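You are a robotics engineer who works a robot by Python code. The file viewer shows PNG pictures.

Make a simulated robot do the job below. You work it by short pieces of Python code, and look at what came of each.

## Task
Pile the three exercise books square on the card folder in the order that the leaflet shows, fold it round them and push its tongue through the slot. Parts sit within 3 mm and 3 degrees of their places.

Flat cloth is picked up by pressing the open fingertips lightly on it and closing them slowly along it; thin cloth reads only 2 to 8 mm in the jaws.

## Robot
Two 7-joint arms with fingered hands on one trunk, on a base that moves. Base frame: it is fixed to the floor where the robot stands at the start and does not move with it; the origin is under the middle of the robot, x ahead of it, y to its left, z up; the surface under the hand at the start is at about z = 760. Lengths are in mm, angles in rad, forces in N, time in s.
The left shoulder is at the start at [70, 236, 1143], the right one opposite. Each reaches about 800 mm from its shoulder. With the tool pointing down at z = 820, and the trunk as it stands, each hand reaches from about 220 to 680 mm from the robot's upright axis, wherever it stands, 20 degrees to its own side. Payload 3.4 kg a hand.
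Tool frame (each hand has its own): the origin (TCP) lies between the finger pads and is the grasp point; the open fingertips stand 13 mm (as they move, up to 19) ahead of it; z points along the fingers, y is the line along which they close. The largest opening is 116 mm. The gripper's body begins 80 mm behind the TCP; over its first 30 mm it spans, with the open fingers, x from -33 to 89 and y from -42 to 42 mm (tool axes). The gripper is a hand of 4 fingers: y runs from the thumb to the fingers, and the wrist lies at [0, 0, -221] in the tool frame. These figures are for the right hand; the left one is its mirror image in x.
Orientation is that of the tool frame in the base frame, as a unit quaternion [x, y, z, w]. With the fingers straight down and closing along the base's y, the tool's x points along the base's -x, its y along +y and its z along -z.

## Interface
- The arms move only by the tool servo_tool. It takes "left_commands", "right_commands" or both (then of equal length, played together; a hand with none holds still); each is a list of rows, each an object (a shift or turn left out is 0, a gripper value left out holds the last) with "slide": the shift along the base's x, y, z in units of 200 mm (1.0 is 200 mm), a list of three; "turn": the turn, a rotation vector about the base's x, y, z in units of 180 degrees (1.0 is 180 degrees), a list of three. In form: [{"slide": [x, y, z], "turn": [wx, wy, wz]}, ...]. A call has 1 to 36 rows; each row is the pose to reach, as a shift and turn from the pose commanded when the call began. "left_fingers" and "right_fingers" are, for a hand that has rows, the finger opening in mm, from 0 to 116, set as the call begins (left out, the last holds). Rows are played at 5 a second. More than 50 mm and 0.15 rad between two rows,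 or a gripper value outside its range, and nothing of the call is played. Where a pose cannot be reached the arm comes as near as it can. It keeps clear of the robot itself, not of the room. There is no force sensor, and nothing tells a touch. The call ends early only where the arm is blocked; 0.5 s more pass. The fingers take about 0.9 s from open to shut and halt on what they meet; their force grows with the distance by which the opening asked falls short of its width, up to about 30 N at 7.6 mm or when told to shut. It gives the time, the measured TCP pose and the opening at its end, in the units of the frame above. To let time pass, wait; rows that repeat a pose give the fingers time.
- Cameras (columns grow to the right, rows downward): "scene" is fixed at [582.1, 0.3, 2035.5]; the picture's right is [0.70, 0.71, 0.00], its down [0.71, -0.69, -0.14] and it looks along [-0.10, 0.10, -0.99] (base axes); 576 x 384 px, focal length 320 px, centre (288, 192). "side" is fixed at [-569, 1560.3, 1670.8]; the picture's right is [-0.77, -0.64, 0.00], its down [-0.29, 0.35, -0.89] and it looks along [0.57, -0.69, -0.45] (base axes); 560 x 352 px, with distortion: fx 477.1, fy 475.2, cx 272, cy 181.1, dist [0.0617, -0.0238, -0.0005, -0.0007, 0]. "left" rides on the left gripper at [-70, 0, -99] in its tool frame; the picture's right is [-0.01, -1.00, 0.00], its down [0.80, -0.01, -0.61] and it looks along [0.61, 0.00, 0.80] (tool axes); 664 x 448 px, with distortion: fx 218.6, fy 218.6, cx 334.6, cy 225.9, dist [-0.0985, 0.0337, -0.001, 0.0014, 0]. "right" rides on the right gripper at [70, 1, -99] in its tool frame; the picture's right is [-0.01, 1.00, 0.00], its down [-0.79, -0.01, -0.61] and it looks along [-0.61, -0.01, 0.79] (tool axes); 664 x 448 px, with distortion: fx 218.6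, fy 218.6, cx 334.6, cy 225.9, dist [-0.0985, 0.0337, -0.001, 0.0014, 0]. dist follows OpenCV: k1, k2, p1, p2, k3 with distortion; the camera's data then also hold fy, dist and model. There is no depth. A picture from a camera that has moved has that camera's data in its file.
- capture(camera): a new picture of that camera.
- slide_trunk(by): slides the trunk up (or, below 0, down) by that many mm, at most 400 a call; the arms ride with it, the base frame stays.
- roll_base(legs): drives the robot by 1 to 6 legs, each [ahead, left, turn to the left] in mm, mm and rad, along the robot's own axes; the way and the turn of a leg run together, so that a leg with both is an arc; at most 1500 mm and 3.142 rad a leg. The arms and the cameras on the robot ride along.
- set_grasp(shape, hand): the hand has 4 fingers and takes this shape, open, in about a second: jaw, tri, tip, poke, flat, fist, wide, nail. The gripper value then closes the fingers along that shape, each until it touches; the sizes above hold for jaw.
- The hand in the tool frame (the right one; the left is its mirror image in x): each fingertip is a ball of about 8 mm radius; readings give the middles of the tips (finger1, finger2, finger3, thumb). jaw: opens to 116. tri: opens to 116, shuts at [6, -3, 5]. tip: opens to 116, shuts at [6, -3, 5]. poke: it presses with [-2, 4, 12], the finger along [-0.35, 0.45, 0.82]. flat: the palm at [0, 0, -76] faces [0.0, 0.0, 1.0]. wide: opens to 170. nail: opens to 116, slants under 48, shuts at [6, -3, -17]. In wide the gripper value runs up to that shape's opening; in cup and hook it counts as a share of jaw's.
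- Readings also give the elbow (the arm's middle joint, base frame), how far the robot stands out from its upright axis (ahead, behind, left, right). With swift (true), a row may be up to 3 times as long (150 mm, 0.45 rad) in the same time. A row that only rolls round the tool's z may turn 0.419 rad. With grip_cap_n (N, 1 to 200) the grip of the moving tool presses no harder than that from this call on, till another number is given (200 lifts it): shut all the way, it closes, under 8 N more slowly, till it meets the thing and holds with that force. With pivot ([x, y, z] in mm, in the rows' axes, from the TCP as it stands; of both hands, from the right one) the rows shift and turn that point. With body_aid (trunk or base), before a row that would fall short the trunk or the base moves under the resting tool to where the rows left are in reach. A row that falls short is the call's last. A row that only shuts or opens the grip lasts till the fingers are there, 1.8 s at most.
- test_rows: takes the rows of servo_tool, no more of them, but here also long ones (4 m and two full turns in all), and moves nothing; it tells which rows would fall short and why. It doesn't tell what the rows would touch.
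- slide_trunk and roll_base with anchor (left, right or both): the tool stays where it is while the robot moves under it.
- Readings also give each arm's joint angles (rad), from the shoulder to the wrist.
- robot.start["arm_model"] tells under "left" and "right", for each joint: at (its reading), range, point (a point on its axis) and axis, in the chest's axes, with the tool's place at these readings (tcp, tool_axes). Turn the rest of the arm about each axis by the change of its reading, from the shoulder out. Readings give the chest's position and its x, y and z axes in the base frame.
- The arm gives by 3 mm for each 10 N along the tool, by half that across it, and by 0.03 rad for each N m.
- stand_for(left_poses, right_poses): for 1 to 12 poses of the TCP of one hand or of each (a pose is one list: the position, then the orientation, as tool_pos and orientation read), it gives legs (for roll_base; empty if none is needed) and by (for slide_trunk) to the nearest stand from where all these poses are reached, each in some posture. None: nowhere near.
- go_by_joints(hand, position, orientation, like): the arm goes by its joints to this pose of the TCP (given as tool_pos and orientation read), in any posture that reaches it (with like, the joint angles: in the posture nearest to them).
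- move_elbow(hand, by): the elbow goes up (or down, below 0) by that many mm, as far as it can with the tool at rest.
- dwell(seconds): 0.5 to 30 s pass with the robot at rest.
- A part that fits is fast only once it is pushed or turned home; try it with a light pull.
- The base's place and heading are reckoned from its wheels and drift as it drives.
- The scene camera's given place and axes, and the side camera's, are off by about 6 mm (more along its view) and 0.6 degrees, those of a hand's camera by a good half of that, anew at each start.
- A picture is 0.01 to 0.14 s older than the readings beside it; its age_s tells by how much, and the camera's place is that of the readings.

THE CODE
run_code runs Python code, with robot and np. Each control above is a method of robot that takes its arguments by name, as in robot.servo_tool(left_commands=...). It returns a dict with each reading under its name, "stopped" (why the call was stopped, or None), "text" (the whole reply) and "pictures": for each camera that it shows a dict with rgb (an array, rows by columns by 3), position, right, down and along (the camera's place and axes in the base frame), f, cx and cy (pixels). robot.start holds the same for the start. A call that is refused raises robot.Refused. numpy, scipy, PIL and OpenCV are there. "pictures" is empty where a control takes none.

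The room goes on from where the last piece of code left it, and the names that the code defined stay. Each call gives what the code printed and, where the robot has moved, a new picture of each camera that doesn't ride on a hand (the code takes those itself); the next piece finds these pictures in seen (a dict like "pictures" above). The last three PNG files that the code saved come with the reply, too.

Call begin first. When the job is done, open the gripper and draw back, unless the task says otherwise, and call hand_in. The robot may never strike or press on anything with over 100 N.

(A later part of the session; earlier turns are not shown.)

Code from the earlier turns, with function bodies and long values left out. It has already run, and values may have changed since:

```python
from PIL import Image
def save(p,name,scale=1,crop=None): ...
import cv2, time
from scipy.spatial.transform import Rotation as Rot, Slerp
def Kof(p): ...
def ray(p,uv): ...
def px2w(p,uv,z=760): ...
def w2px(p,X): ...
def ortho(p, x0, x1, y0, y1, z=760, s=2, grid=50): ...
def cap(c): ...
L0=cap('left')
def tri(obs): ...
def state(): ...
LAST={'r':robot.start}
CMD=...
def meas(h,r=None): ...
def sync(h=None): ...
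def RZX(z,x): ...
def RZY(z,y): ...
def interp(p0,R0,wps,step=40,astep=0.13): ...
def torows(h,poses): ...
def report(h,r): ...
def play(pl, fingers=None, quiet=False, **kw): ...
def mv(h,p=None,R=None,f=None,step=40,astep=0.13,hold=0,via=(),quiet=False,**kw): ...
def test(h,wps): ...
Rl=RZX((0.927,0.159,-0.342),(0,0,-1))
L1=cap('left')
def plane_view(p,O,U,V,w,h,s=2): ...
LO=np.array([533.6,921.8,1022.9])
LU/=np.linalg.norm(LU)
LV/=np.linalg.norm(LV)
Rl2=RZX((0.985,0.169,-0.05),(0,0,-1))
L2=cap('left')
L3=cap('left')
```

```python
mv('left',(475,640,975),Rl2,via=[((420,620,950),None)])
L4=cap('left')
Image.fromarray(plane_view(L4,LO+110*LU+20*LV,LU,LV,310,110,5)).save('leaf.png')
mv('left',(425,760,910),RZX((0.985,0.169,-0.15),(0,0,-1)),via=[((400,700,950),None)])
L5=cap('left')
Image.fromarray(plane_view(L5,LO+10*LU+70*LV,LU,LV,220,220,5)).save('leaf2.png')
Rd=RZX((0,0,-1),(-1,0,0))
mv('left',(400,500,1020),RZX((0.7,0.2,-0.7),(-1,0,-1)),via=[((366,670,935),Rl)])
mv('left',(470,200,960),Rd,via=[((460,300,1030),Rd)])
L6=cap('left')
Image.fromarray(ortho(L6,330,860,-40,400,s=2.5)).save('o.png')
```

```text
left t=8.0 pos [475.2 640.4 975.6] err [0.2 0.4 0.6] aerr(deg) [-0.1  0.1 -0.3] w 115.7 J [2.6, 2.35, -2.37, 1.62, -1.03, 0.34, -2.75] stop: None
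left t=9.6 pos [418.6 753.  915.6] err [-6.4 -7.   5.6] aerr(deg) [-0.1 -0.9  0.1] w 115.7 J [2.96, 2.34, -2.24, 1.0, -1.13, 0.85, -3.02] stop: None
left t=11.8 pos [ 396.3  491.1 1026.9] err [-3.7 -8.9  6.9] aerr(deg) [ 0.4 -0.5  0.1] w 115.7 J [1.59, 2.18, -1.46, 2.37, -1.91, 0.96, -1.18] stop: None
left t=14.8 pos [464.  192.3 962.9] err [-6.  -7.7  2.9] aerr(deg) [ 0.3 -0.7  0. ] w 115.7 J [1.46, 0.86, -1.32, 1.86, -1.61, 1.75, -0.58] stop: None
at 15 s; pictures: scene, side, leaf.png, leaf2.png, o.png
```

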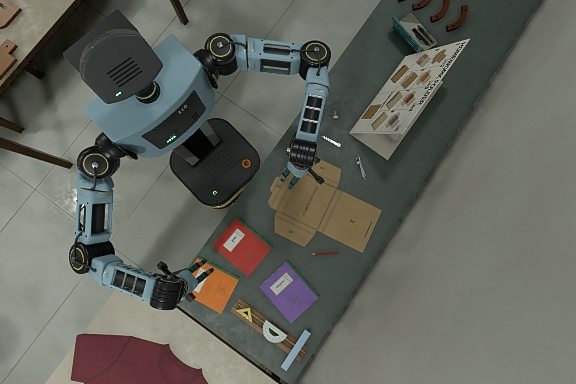

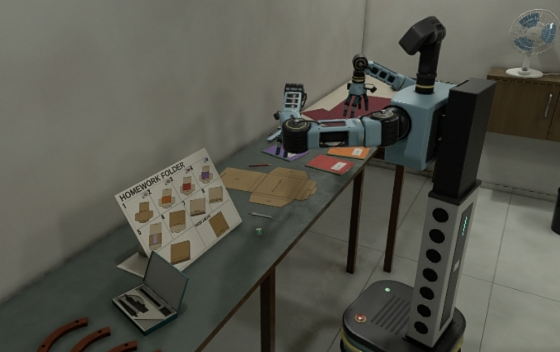

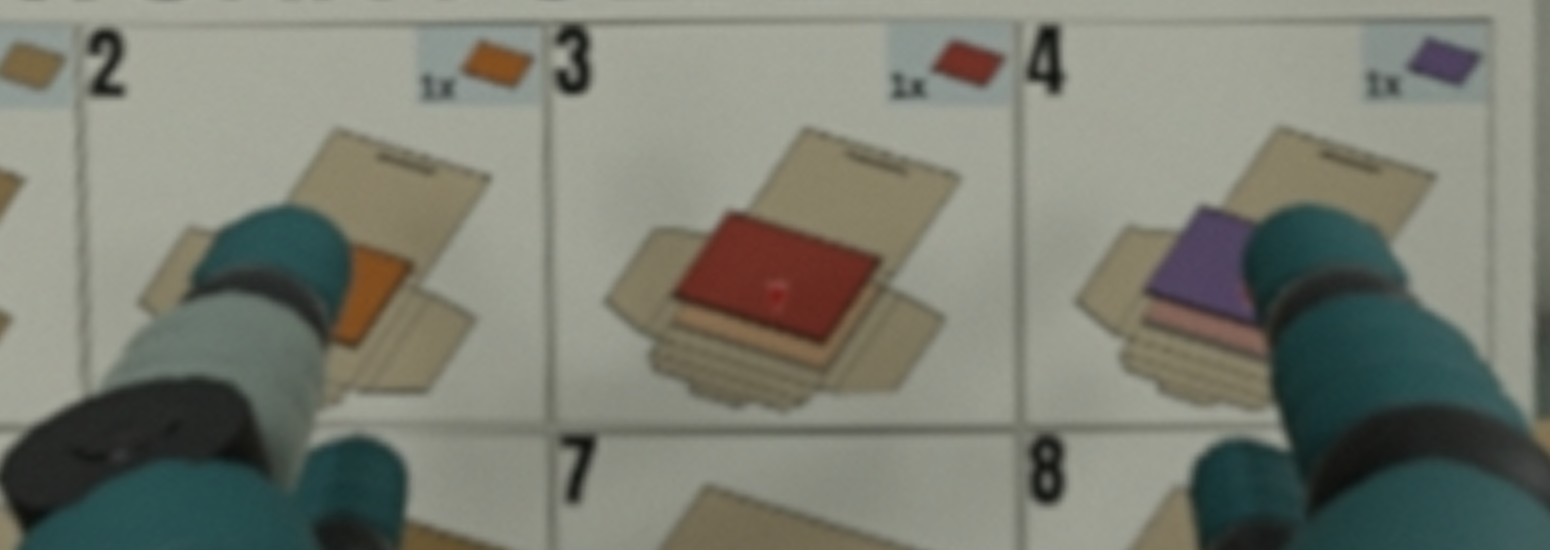

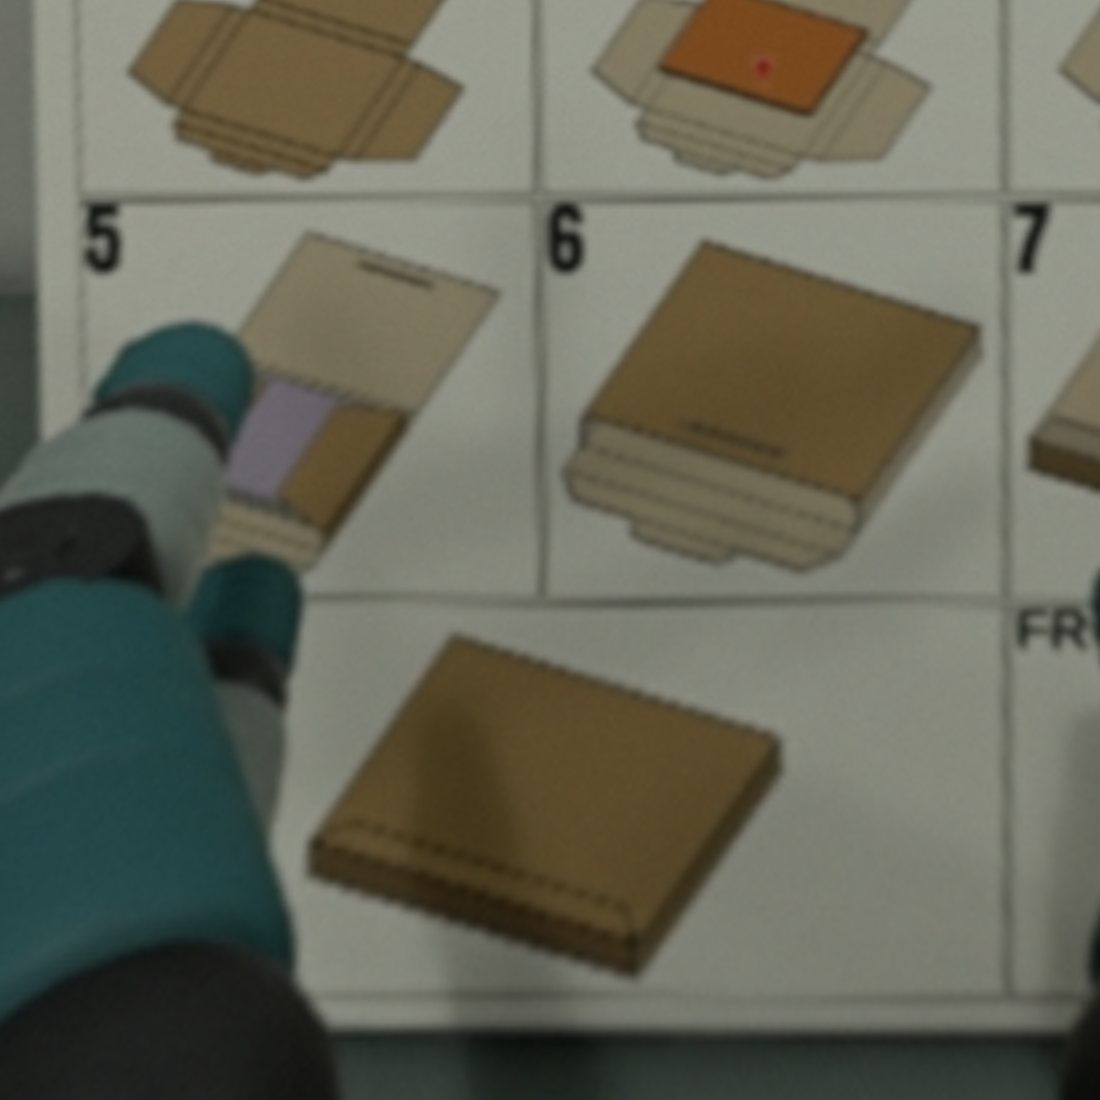

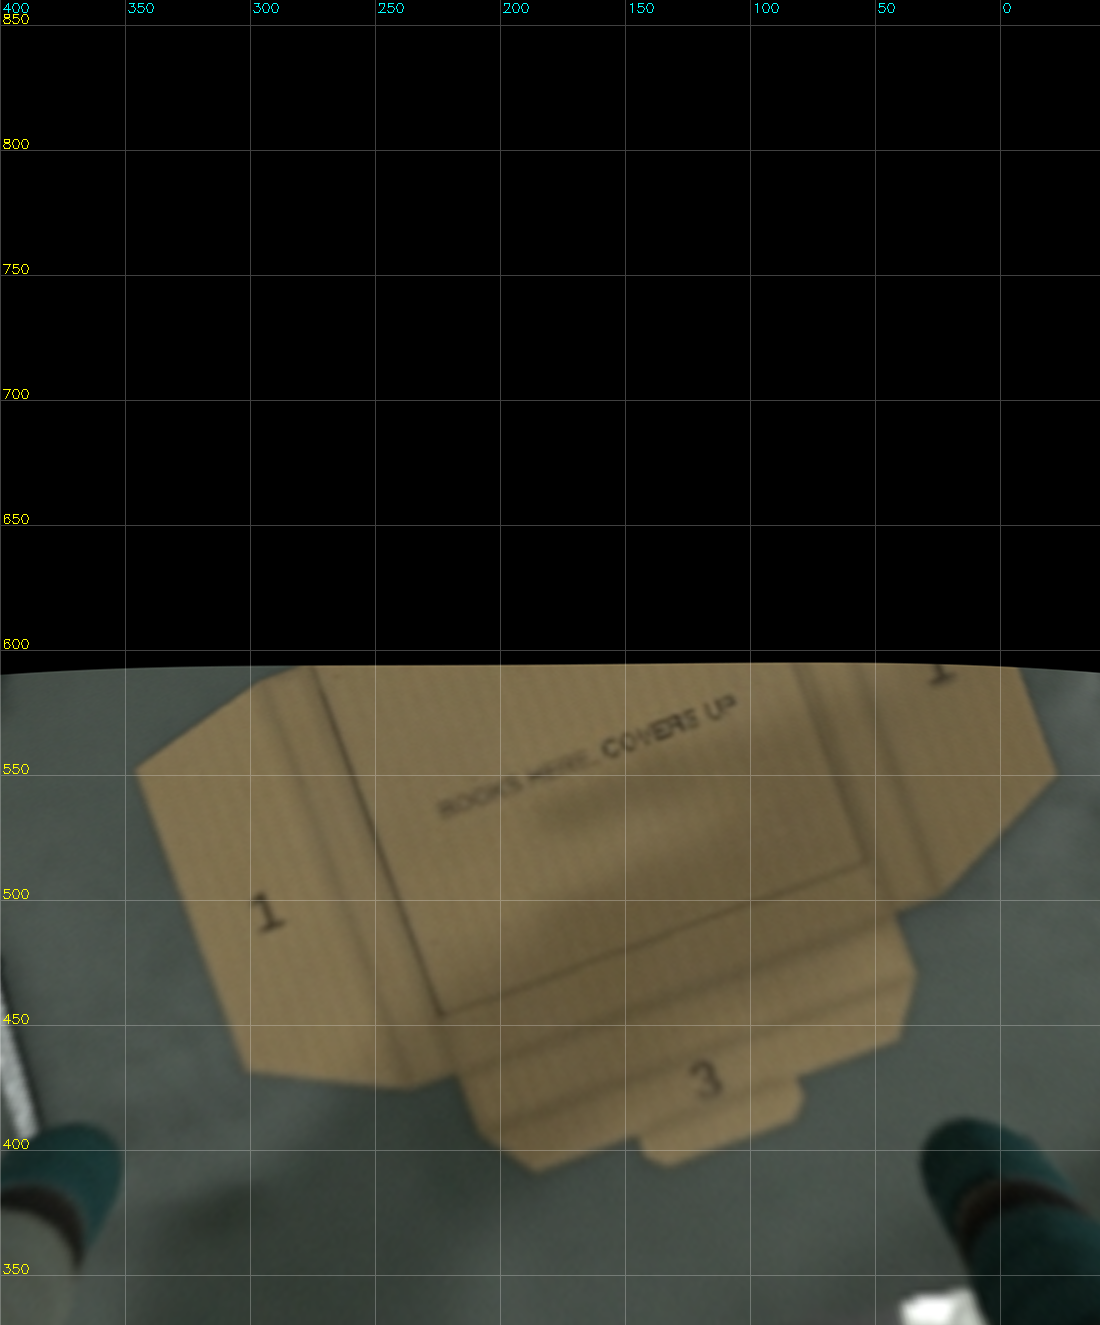

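```python
sync('left')
print(LAST['r']['text'])
def pitchR(yaw,pitch,h='left'):
    # tool down, tool x = -heading; then fingers swing toward heading by pitch
    return Rot.from_euler('z',yaw,degrees=True)*Rot.from_euler('y',-pitch,degrees=True)*Rd
VF=[]
for p,R in [((640,220,960),pitchR(18,30)),((700,240,880),pitchR(18,35)),((600,190,870),pitchR(18,20)),((470,150,850),pitchR(18,10))]:
    mv('left',p,R,hold=1); VF.append(cap('left'))
Image.fromarray(ortho(VF[0],330,860,-40,400,s=2.5)).save('o.png')
save(VF[1],'a.png',2); save(VF[3],'b.png',2)
```

```text
time: 14.8
left_tool_pos: [464.0, 192.3, 962.9]
left_orientation: [0.0, 1.0, 0.003, 0.006]
left_gripper_width: 115.7
left_shape: jaw
left_fingertips: [[-18.7, 65.8, 4.3], [19.0, 66.0, 4.9], [18.9, -65.8, 5.0], [-18.7, -65.1, 5.2]]
left_joint angles: [1.464, 0.855, -1.319, 1.855, -1.606, 1.752, -0.585]
left_elbow: [266.4, 424.2, 1132.6]
right_tool_pos: [483.2, -316.1, 982.7]
right_orientation: [0.0, 1.0, -0.001, -0.001]
right_gripper_width: 115.9
right_shape: jaw
right_fingertips: [[19.2, 66.2, 4.7], [-19.6, 65.7, 4.3], [-19.5, -66.9, 5.3], [19.9, -65.7, 5.0]]
right_joint angles: [1.086, 0.946, -0.745, 1.707, -1.813, 2.011, 2.159]
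right_elbow: [234.9, -448.1, 1077.5]
left joints allow a turn about the tool's z of: [2.269, -3.491]
trunk travel left (down, up): [-650.0, 290.0]
robot x, y, heading: [-3.1, 0.4, 0.002]
stands out: [558.0, 263.0, 494.0, 523.0]
chest position: [2.7, -1.0, 1144.9]
chest axes: [[1.0, 0.0, -0.0027], [0.0, 1.0, 0.0002], [0.0027, -0.0002, 1.0]]
left t=16.4 pos [642.4 218.7 965. ] err [ 2.4 -1.3  5. ] aerr(deg) [-0.1  0.2 -0.1] w 115.7 J [1.51, 0.66, -1.44, 1.47, -2.09, 1.43, -0.45] stop: None
left t=17.7 pos [701.3 239.4 882.5] err [ 1.3 -0.6  2.5] aerr(deg) [-0.2 -0.   0. ] w 115.7 J [1.38, 0.54, -1.5, 1.16, -2.24, 1.14, -0.49] stop: None
left t=18.9 pos [602.  188.7 873.5] err [ 2.  -1.3  3.5] aerr(deg) [-0.1  0.  -0. ] w 115.7 J [1.37, 0.63, -1.46, 1.48, -2.06, 1.4, -0.38] stop: None
left t=20.5 pos [471.4 148.7 851.2] err [ 1.4 -1.3  1.2] aerr(deg) [-0.3 -0.2 -0. ] w 115.7 J [1.28, 0.76, -1.46, 1.91, -1.98, 1.53, -0.11] stop: None
at 21 s; pictures: scene, side, o.png, a.png, b.png
```

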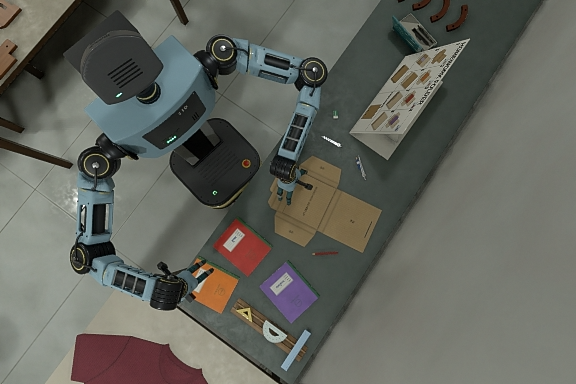

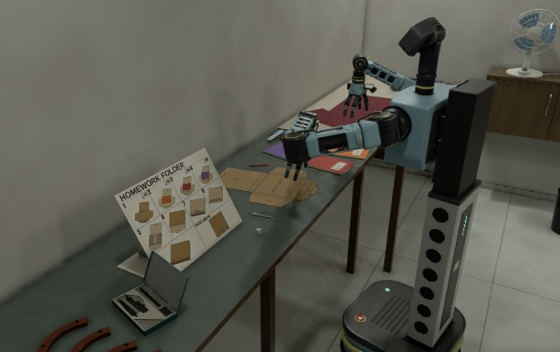

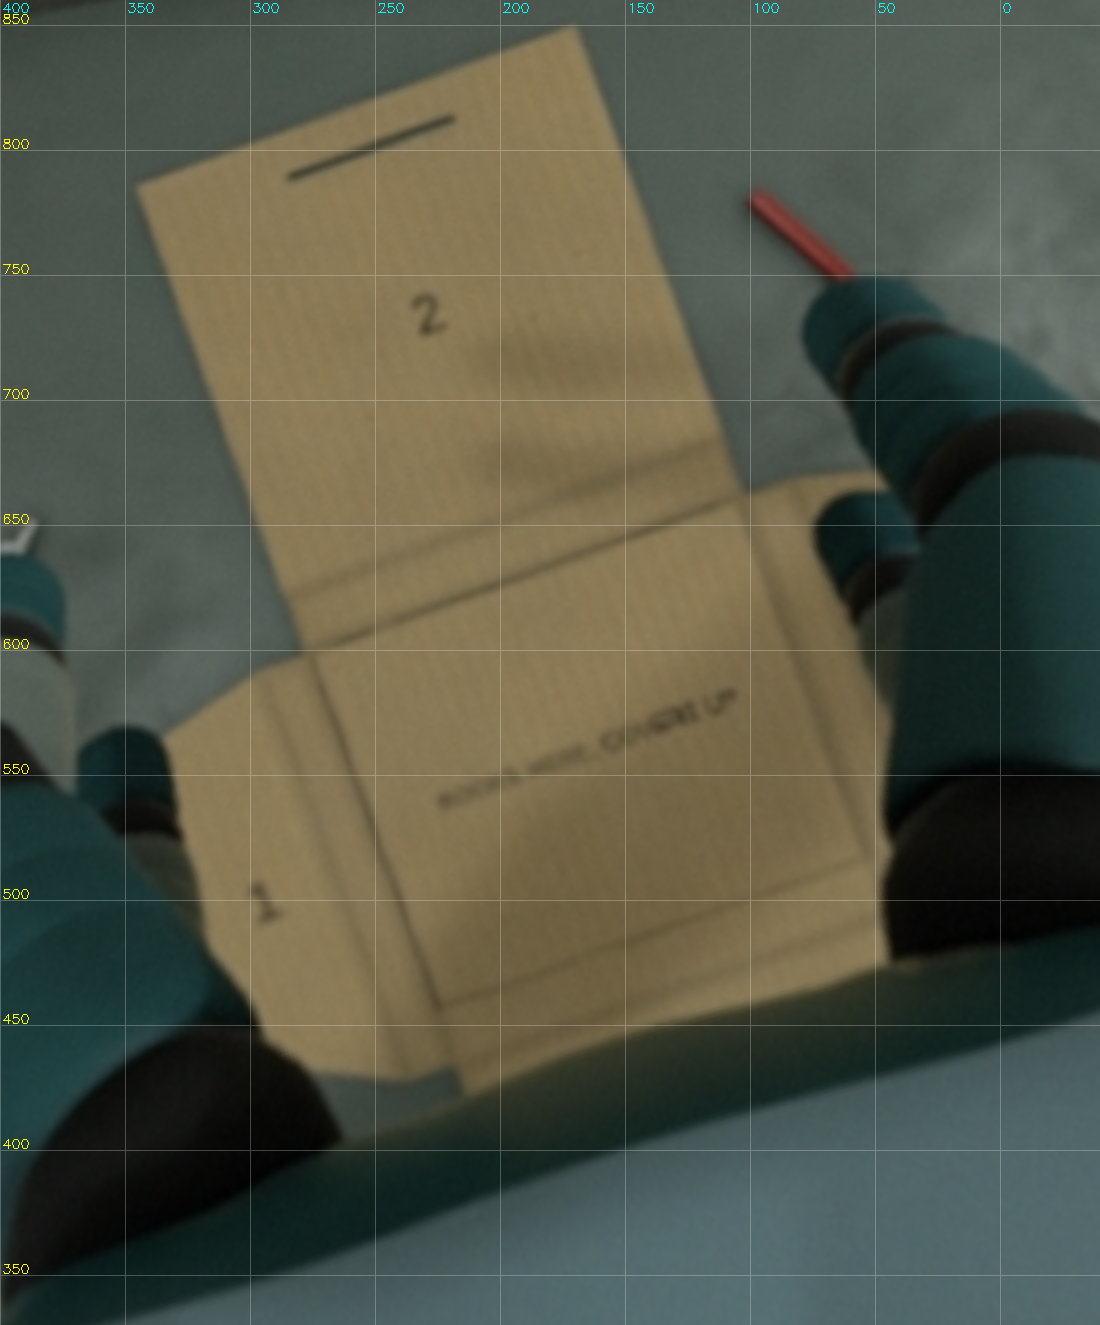

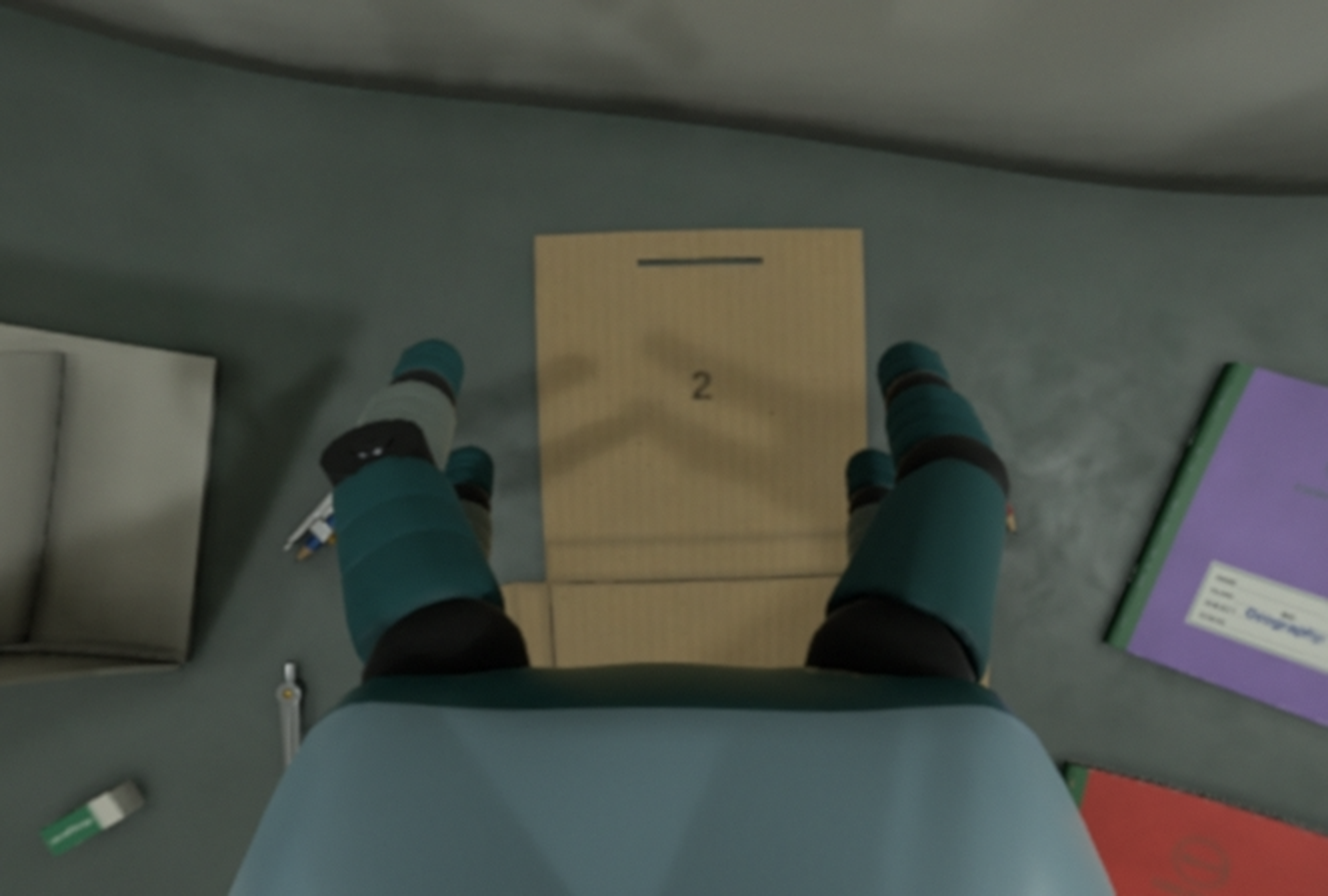

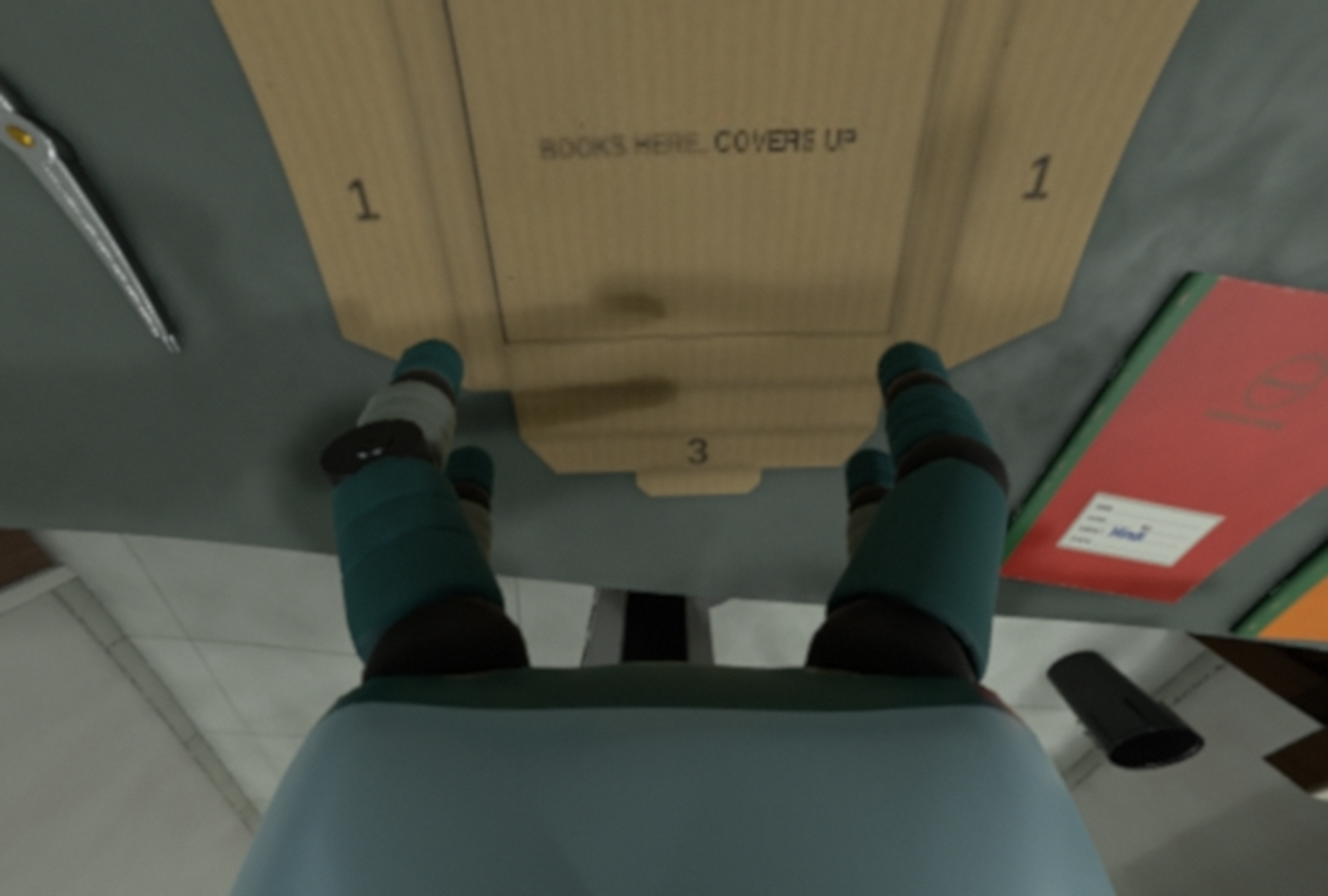

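```python
sync('left')
for p,R in [((520,290,840),pitchR(-40,20)),((560,120,850),pitchR(-60,25)),((560,200,950),pitchR(-70,25)),((560,260,950),pitchR(80,30)),((520,300,850),pitchR(100,30))]:
    mv('left',p,R,hold=1); VF.append(cap('left'))
save(VF[4],'a.png',2); save(VF[5],'b.png',2); save(VF[8],'c.png',2)
```

```text
left t=22.7 pos [520.2 290.9 842.4] err [0.2 0.9 2.4] aerr(deg) [ 0.1 -0.1  0.4] w 115.7 J [1.25, 1.19, -1.46, 1.76, -1.69, 1.06, -1.7] stop: None
left t=25.1 pos [558.  120.7 849.6] err [-2.   0.7 -0.4] aerr(deg) [0.2 0.2 0. ] w 115.7 J [1.28, 0.76, -1.45, 1.57, -1.67, 1.07, -1.84] stop: None
left t=26.4 pos [559.7 201.1 951.8] err [-0.3  1.1  1.8] aerr(deg) [-0.  -0.1  0.1] w 115.7 J [1.4, 0.91, -1.31, 1.53, -1.43, 1.34, -2.21] stop: None
left t=31.2 pos [559.  261.2 950.9] err [-1.   1.2  0.9] aerr(deg) [-0.1  0.2  0.4] w 115.7 J [1.57, 0.57, -1.58, 1.42, -1.99, 1.88, 0.61] stop: None
left t=32.4 pos [520.1 302.2 851.1] err [0.1 2.2 1.1] aerr(deg) [0.  0.1 0.5] w 115.7 J [1.4, 0.64, -1.65, 1.39, -1.98, 1.79, 0.94] stop: None
at 32 s; pictures: scene, side, a.png, b.png, c.png
```

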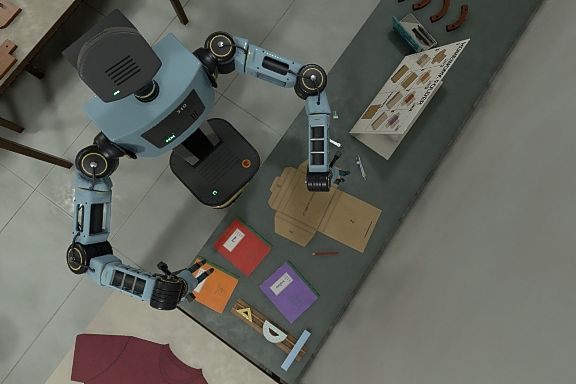

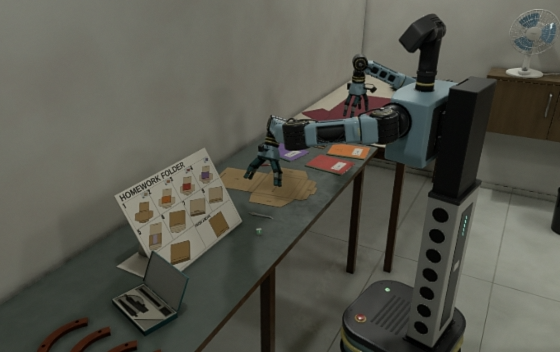

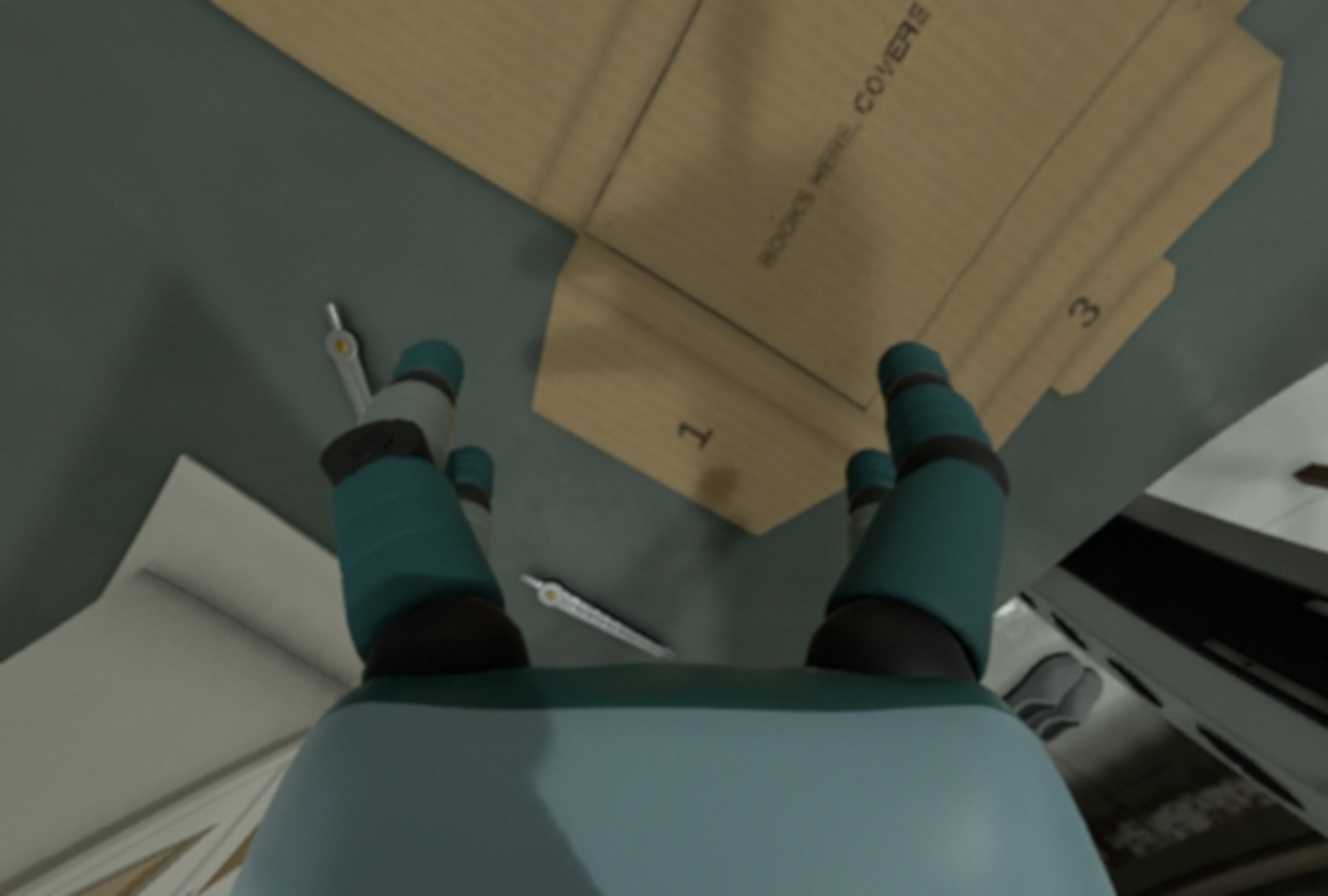

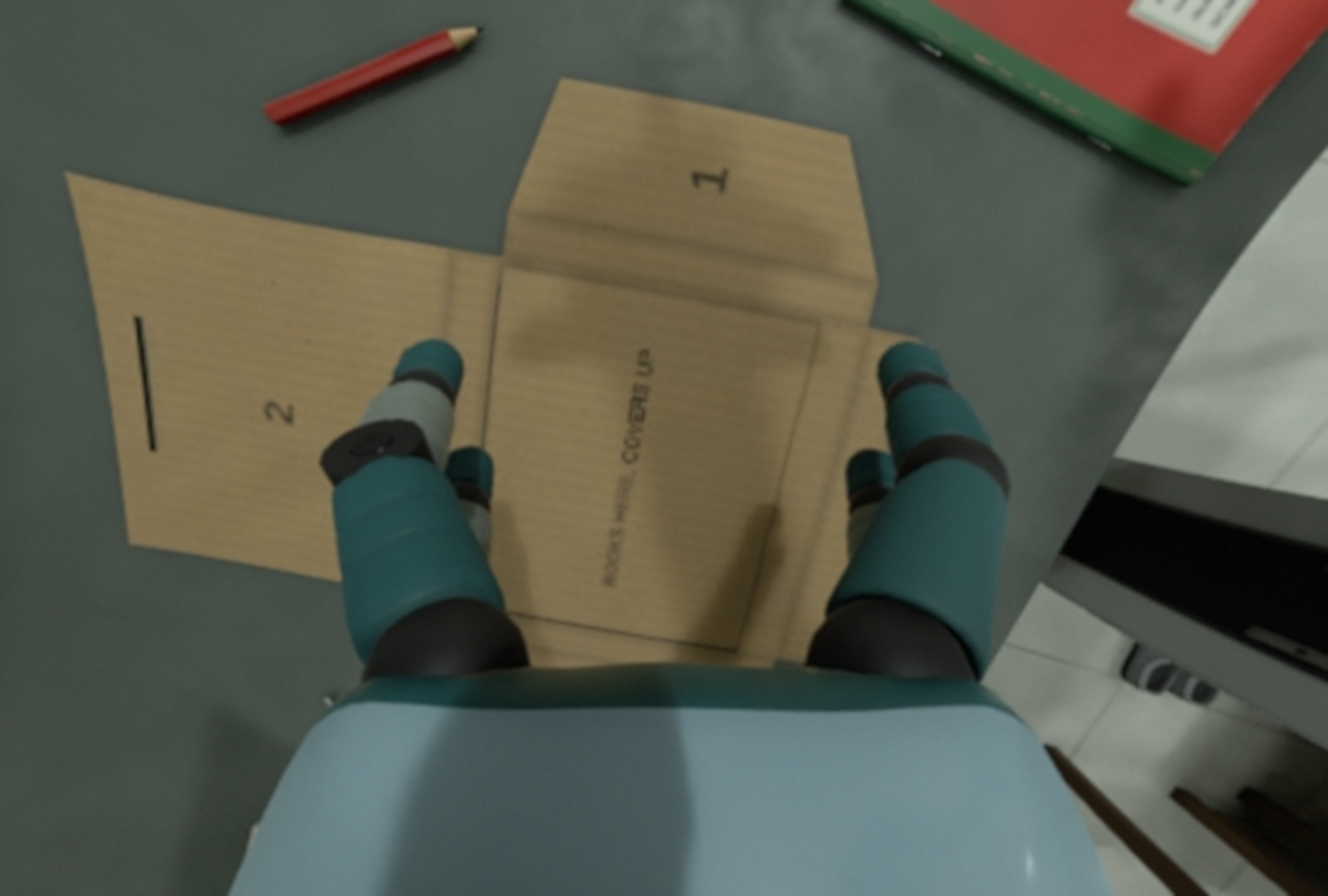

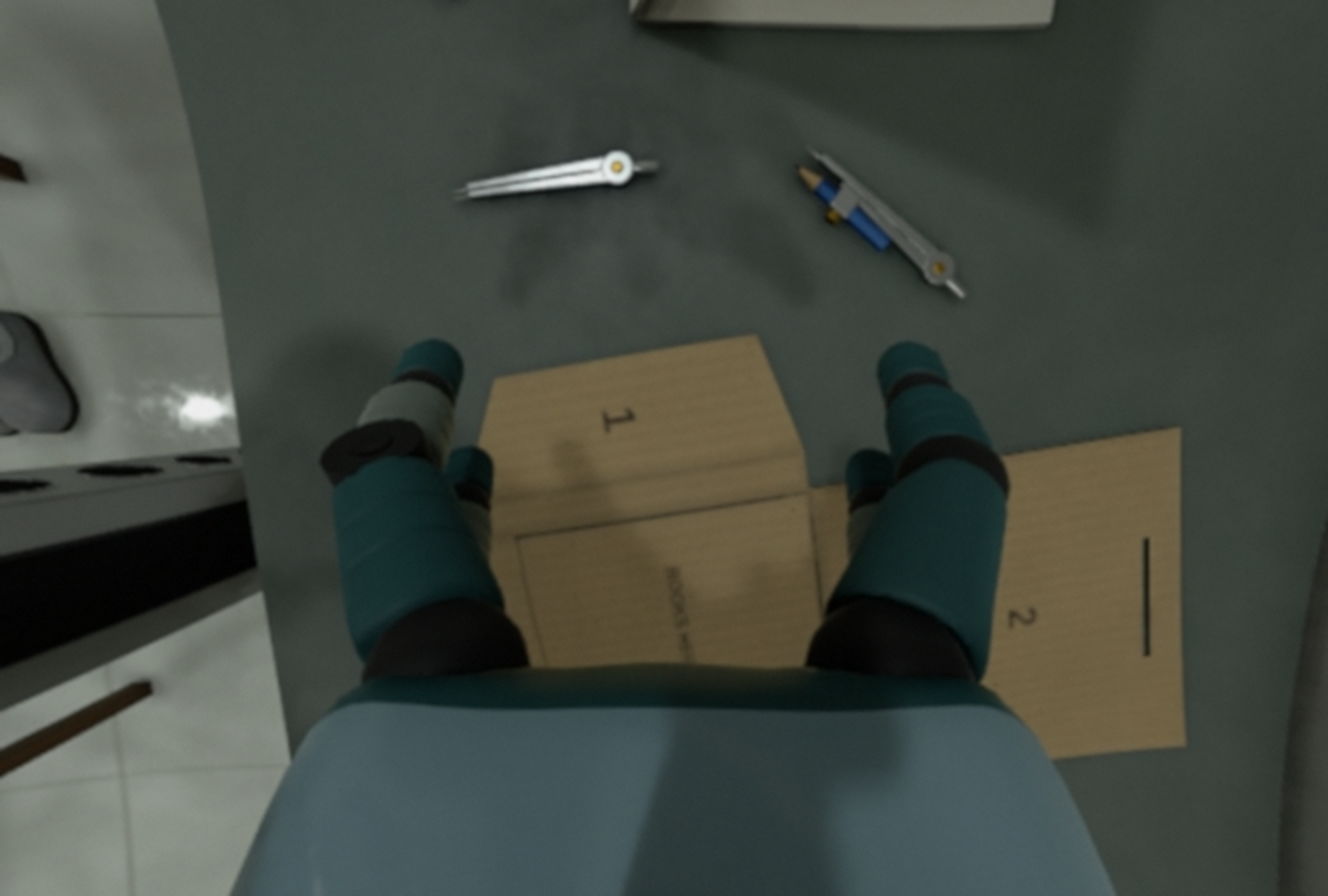

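```python
from scipy.optimize import least_squares
from scipy.ndimage import map_coordinates, gaussian_filter1d
def corr(p,c):
    # c: 3 shift (camera axes), 3 rot (camera axes, rad)
    R=np.array([p['right'],p['down'],p['along']],float).T
    U,_,Vt=np.linalg.svd(R); R=U@Vt
    q=dict(p); q['position']=np.array(p['position'])+R@np.array(c[:3]); R2=R@Rot.from_rotvec(c[3:6]).as_matrix()
    q['right'],q['down'],q['along']=R2.T
    return q
def chan_tan(p):
    a=np.asarray(p['rgb']).astype(float); return a[...,0]-a[...,2]
def find_edges(p,A,B,ch,sign=1,n=None,rng=6,lo=None,hi=None,margin=3,mask=None,thr=15):
    # A,B 3D ends; inside (high ch) lies to the left of A->B seen from above if sign=1
    A=np.array(A,float);B=np.array(B,float); Ln=np.linalg.norm(B-A)
    if Ln<2*margin+1: return np.zeros((0,2))
    n=n or max(2,int(Ln/6)); t=np.linspace(margin/Ln,1-margin/Ln,n)
    P=A+t[:,None]*(B-A); d=(B-A)/Ln; nn=np.cross([0,0,1],d)*sign
    uv=w2px(p,P); tv=w2px(p,P+d)-uv; iv=w2px(p,P+nn)-uv
    out=[]; s=np.arange(-rng-3,rng+3.01,.25); H,W=ch.shape
    for u,tt,ii in zip(uv,tv,iv):
        if not(rng+4<u[0]<W-rng-4 and rng+4<u[1]<H-rng-4): continue
        m=np.array([-tt[1],tt[0]]); m/=np.linalg.norm(m)+1e-9
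        if m@ii<0: m=-m
        pts=u+s[:,None]*m; th=tt/(np.linalg.norm(tt)+1e-9)
        pr=np.mean([map_coordinates(ch,[pts[:,1]+k*th[1],pts[:,0]+k*th[0]],order=1) for k in (-1,0,1)],0)
        g=gaussian_filter1d(pr,4,order=1); k=12+np.argmax(g[12:-12])
        if k in(12,len(s)-13): continue
        a,b=pr[k-12],pr[k+12]
        if b-a<thr: continue
        if lo is not None and not(lo[0]<=a<=lo[1]): continue
        if hi is not None and not(hi[0]<=b<=hi[1]): continue
        e=u+(s[k]+.25*.5*(g[k-1]-g[k+1])/(g[k-1]-2*g[k]+g[k+1]-1e-12))*m
        if mask is not None and mask[int(e[1]),int(e[0])]: continue
        out.append(e)
    return np.array(out).reshape(-1,2)
def nrm(p,uv):
    K,D=Kof(p)
    return cv2.undistortPointsIter(np.array(uv,float).reshape(-1,1,2),K,D,None,None,(cv2.TERM_CRITERIA_COUNT|cv2.TERM_CRITERIA_EPS,50,1e-9)).reshape(-1,2)
def line_res(p,A,B,n):
    R=np.array([p['right'],p['down'],p['along']]); a=R@(A-p['position']); b=R@(B-p['position'])
    l=np.cross(a,b); l/=np.linalg.norm(l[:2])
    return (n@l[:2]+l[2])*p['f']
# hand mask for left camera with open jaw
stack=np.array([np.asarray(v['rgb']).astype(float) for v in VF+[L0,L6,L1,L2]])
ML=np.zeros((448,664),np.uint8)
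cv2.fillPoly(ML,[np.array([[100,448],[170,340],[155,225],[200,165],[235,165],[250,225],[268,330],[400,330],[420,225],[435,165],[470,165],[510,235],[505,340],[565,448]])],1)
ML=cv2.dilate(ML,np.ones((7,7),np.uint8))
FC=np.array([(597,279),(588,297),(552,346),(432,301),(424,236),(430,216),(407,208),(392,186),(406,144),(399,142),(393,133),(411,83),(422,78),(429,81),(444,41),(471,33),(495,41),(502,23),(550,-22),(672,22),(669,83),(662,101),(849,170),(786,345)],float)
FC=np.c_[FC,np.full(len(FC),761.)]
views=VF+[L0,L6]
cL=np.zeros(6); N=len(FC); FC0=FC.copy()
for it in range(3):
    obs=[]
    for vi,v in enumerate(views):
        q=corr(v,cL); ch=chan_tan(v)
        for i in range(N):
            e=find_edges(q,FC[i],FC[(i+1)%N],ch,1,rng=[7,4,3][it],mask=ML,lo=(-12,15),hi=(25,90))
            if len(e): obs.append((vi,i,nrm(v,e)))
    def res(x):
        c=x[:6]*[1,1,1,.001,.001,.001]; P=x[6:].reshape(-1,3); qs=[corr(v,c) for v in views]
        r=[line_res(qs[vi],P[i],P[(i+1)%N],n) for vi,i,n in obs]
        return np.concatenate(r+[x[:3]/3,x[3:6]/6,(P-FC0).ravel()/20])
    so=least_squares(res,np.r_[cL/[1,1,1,.001,.001,.001],FC.ravel()],loss='soft_l1',f_scale=.5)
    cL=so.x[:6]*[1,1,1,.001,.001,.001]; FC=so.x[6:].reshape(-1,3)
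    print(it,len(so.fun),np.sqrt(np.mean(so.fun**2)),np.median(abs(so.fun)),so.x[:6])
print(FC)
```

```text
0 1240 0.39066462232314725 0.22574706351608548 [ 0.8  1.8 -4.  -1.2 -6.7  0.6]
1 1296 0.4147104033606325 0.21707934388823272 [ 1.2  1.9 -4.1 -1.2 -8.5  0.9]
2 1297 0.41216177361020084 0.21752248116119557 [ 1.2  1.8 -4.1 -1.2 -8.5  1. ]
[[596.2 278.2 764.6]
 [588.8 297.8 763.3]
 [554.  348.1 762.8]
 [431.2 304.2 761.9]
 [425.5 238.7 765.8]
 [430.2 218.8 762.7]
 [406.9 209.6 764.5]
 [391.2 187.  764.2]
 [405.3 146.4 763. ]
 [397.7 143.8 764.7]
 [393.1 134.2 763.8]
 [411.7  83.9 764.1]
 [420.5  80.  764.2]
 [428.9  82.7 764.1]
 [443.4  42.  764.1]
 [469.4  34.3 763.6]
 [494.2  43.  763.6]
 [501.8  25.  766. ]
 [548.9 -23.  761.8]
 [671.6  21.8 762.8]
 [666.   83.2 763.1]
 [659.3 102.9 764.5]
 [848.  170.3 761.8]
 [784.3 346.9 761.8]]
at 32 s; pictures: none, as the robot has not moved
```

```python
mv('left',(520,200,960),pitchR(20,0))
def grasp(h,s):
    r=robot.set_grasp(shape=s,hand=h); LAST['r']=r; print(h,s,r[h+'_gripper_width'],r[h+'_fingertips']); return r
def fing(h,f,n=1,**kw):
    r=play({h:[CMD[h]]*n},{h:f},True,**kw); print(h,'f',f,'->',r[h+'_gripper_width'],r[h+'_fingertips']); return r
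grasp('left','nail')
ims=[]
for f in (116,70,48,40,25,10,0):
    fing('left',f,3); 
    if f in(116,48,25,0): ims.append(np.asarray(cap('left')['rgb'])[100:380,150:520])
Image.fromarray(np.vstack([np.hstack(ims[:2]),np.hstack(ims[2:])])).resize((1480,1120),Image.LANCZOS).save('a.png')
```

```text
left t=35.3 pos [521.  201.  961.1] err [1.  1.  1.1] aerr(deg) [ 0.1  0.  -0.1] w 115.7 J [1.54, 0.75, -1.43, 1.57, -1.6, 1.69, -0.4] stop: None
left nail 115.7 [[-18.7, 65.8, 4.3], [19.0, 66.0, 4.9], [18.9, -65.8, 5.0], [-18.7, -65.1, 5.2]]
left f 116 -> 115.7 [[-18.7, 65.8, 4.3], [19.0, 66.0, 4.9], [18.9, -65.8, 5.0], [-18.7, -65.1, 5.2]]
left f 70 -> 69.9 [[-19.1, 43.1, 2.6], [19.0, 42.6, 3.0], [18.2, -42.7, 2.8], [-19.2, -42.6, 3.0]]
left f 48 -> 47.9 [[-19.1, 28.1, -13.6], [19.0, 27.9, -13.5], [19.3, -28.0, -14.0], [-18.3, -28.6, -12.8]]
left f 40 -> 40.5 [[-19.1, 26.1, -15.6], [18.8, 26.0, -15.3], [19.2, -26.1, -15.9], [-18.2, -27.5, -15.4]]
left f 25 -> 24.8 [[-18.9, 20.2, -16.4], [19.2, 20.2, -16.4], [19.0, -19.0, -16.8], [-19.2, -19.6, -16.7]]
left f 10 -> 10.3 [[-19.0, 12.6, -17.8], [18.4, 13.1, -18.4], [19.5, -12.9, -17.2], [-19.9, -13.0, -17.0]]
left f 0 -> 0.3 [[-19.3, 5.7, -18.0], [19.1, 4.8, -18.1], [19.0, -4.5, -17.9], [-19.2, -4.2, -18.5]]
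at 46 s; pictures: scene, side, a.png
```

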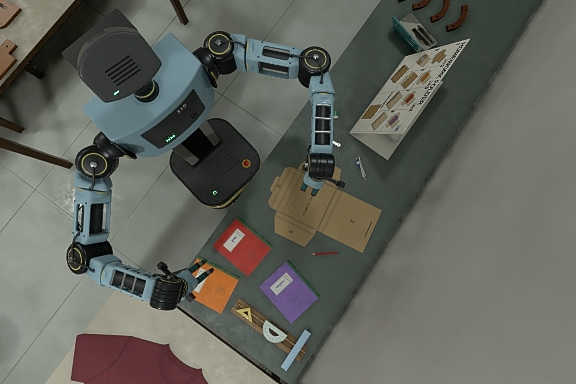

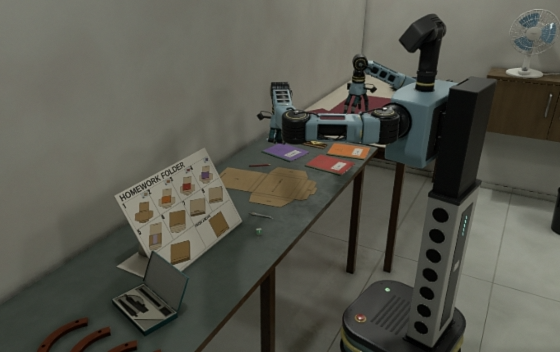

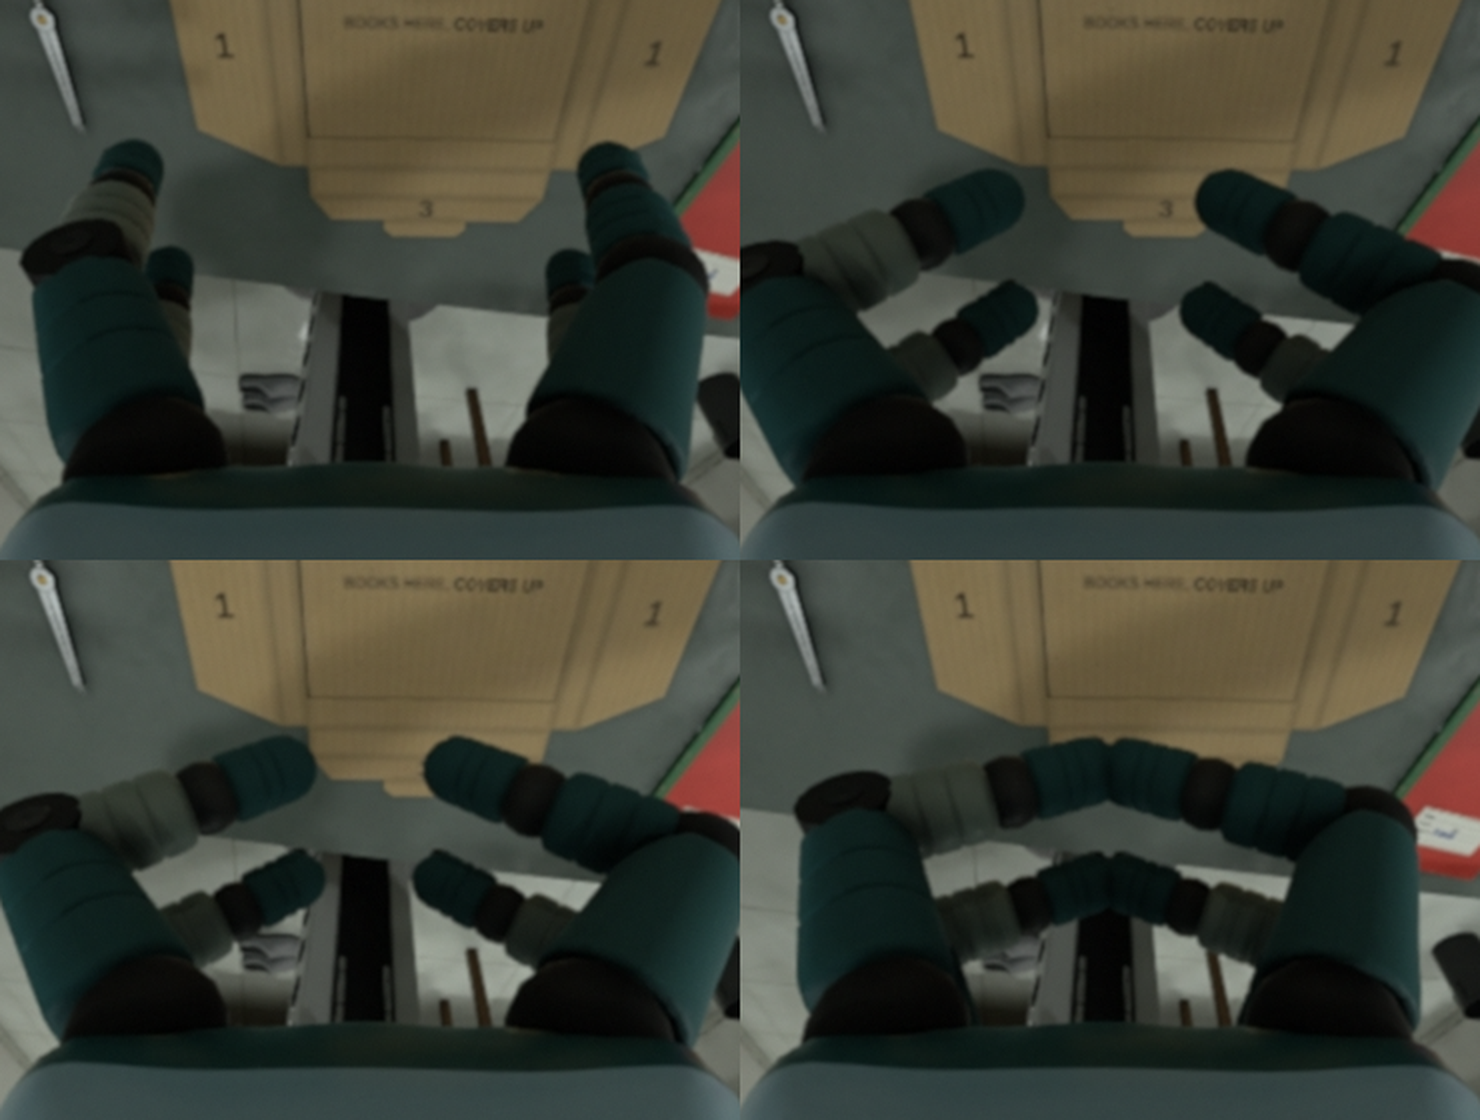

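```python
mv('left',(620,200,860),pitchR(20,20))
ims=[]
for f in (48,30):
    fing('left',f,4); p=cap('left')
    a=np.mean([np.asarray(cap('left')['rgb']).astype(float) for _ in range(4)],0)
    a=(np.clip(a/140,0,1)**.6*255).astype(np.uint8)
    ims.append(a[165:305,220:450])
Image.fromarray(np.vstack(ims)).resize((230*6,280*6),Image.BICUBIC).save('a.png')
print(LAST['r']['text'])
```

```text
left t=47.3 pos [623.1 200.3 860.5] err [3.1 0.3 0.5] aerr(deg) [0.1 0.4 0. ] w 0.3 J [1.4, 0.58, -1.57, 1.33, -2.01, 1.31, -0.4] stop: None
left f 48 -> 47.3 [[-18.9, 28.9, -13.8], [18.7, 28.9, -14.4], [19.2, -29.1, -13.8], [-19.0, -27.8, -13.9]]
left f 30 -> 29.5 [[-18.3, 23.3, -16.6], [18.6, 22.5, -16.6], [19.2, -23.2, -17.0], [-18.8, -22.5, -16.9]]
time: 50.5
left_tool_pos: [622.8, 199.8, 860.9]
left_orientation: [-0.171, 0.97, 0.033, 0.169]
left_gripper_width: 29.5
left_shape: nail
left_fingertips: [[-18.3, 23.3, -16.6], [18.6, 22.5, -16.6], [19.2, -23.2, -17.0], [-18.8, -22.5, -16.9]]
left_joint angles: [1.401, 0.578, -1.571, 1.333, -2.012, 1.306, -0.394]
left_elbow: [310.5, 359.9, 1110.1]
right_tool_pos: [483.4, -316.3, 982.5]
right_orientation: [0.0, 1.0, -0.001, -0.001]
right_gripper_width: 115.9
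right_shape: jaw
right_fingertips: [[19.2, 66.2, 4.7], [-19.6, 65.7, 4.3], [-19.5, -66.9, 5.3], [19.9, -65.7, 5.0]]
right_joint angles: [1.073, 0.956, -0.757, 1.714, -1.813, 1.988, 2.161]
right_elbow: [232.1, -448.3, 1087.6]
left joints allow a turn about the tool's z of: [2.618, -3.84]
trunk travel left (down, up): [-659.0, 281.0]
robot x, y, heading: [-3.1, 0.4, 0.002]
stands out: [672.0, 263.0, 426.0, 525.0]
chest position: [3.1, -1.1, 1152.7]
chest axes: [[1.0, 0.0, -0.0032], [0.0, 1.0, 0.0005], [0.0032, -0.0005, 1.0]]
at 51 s; pictures: scene, side, a.png
```

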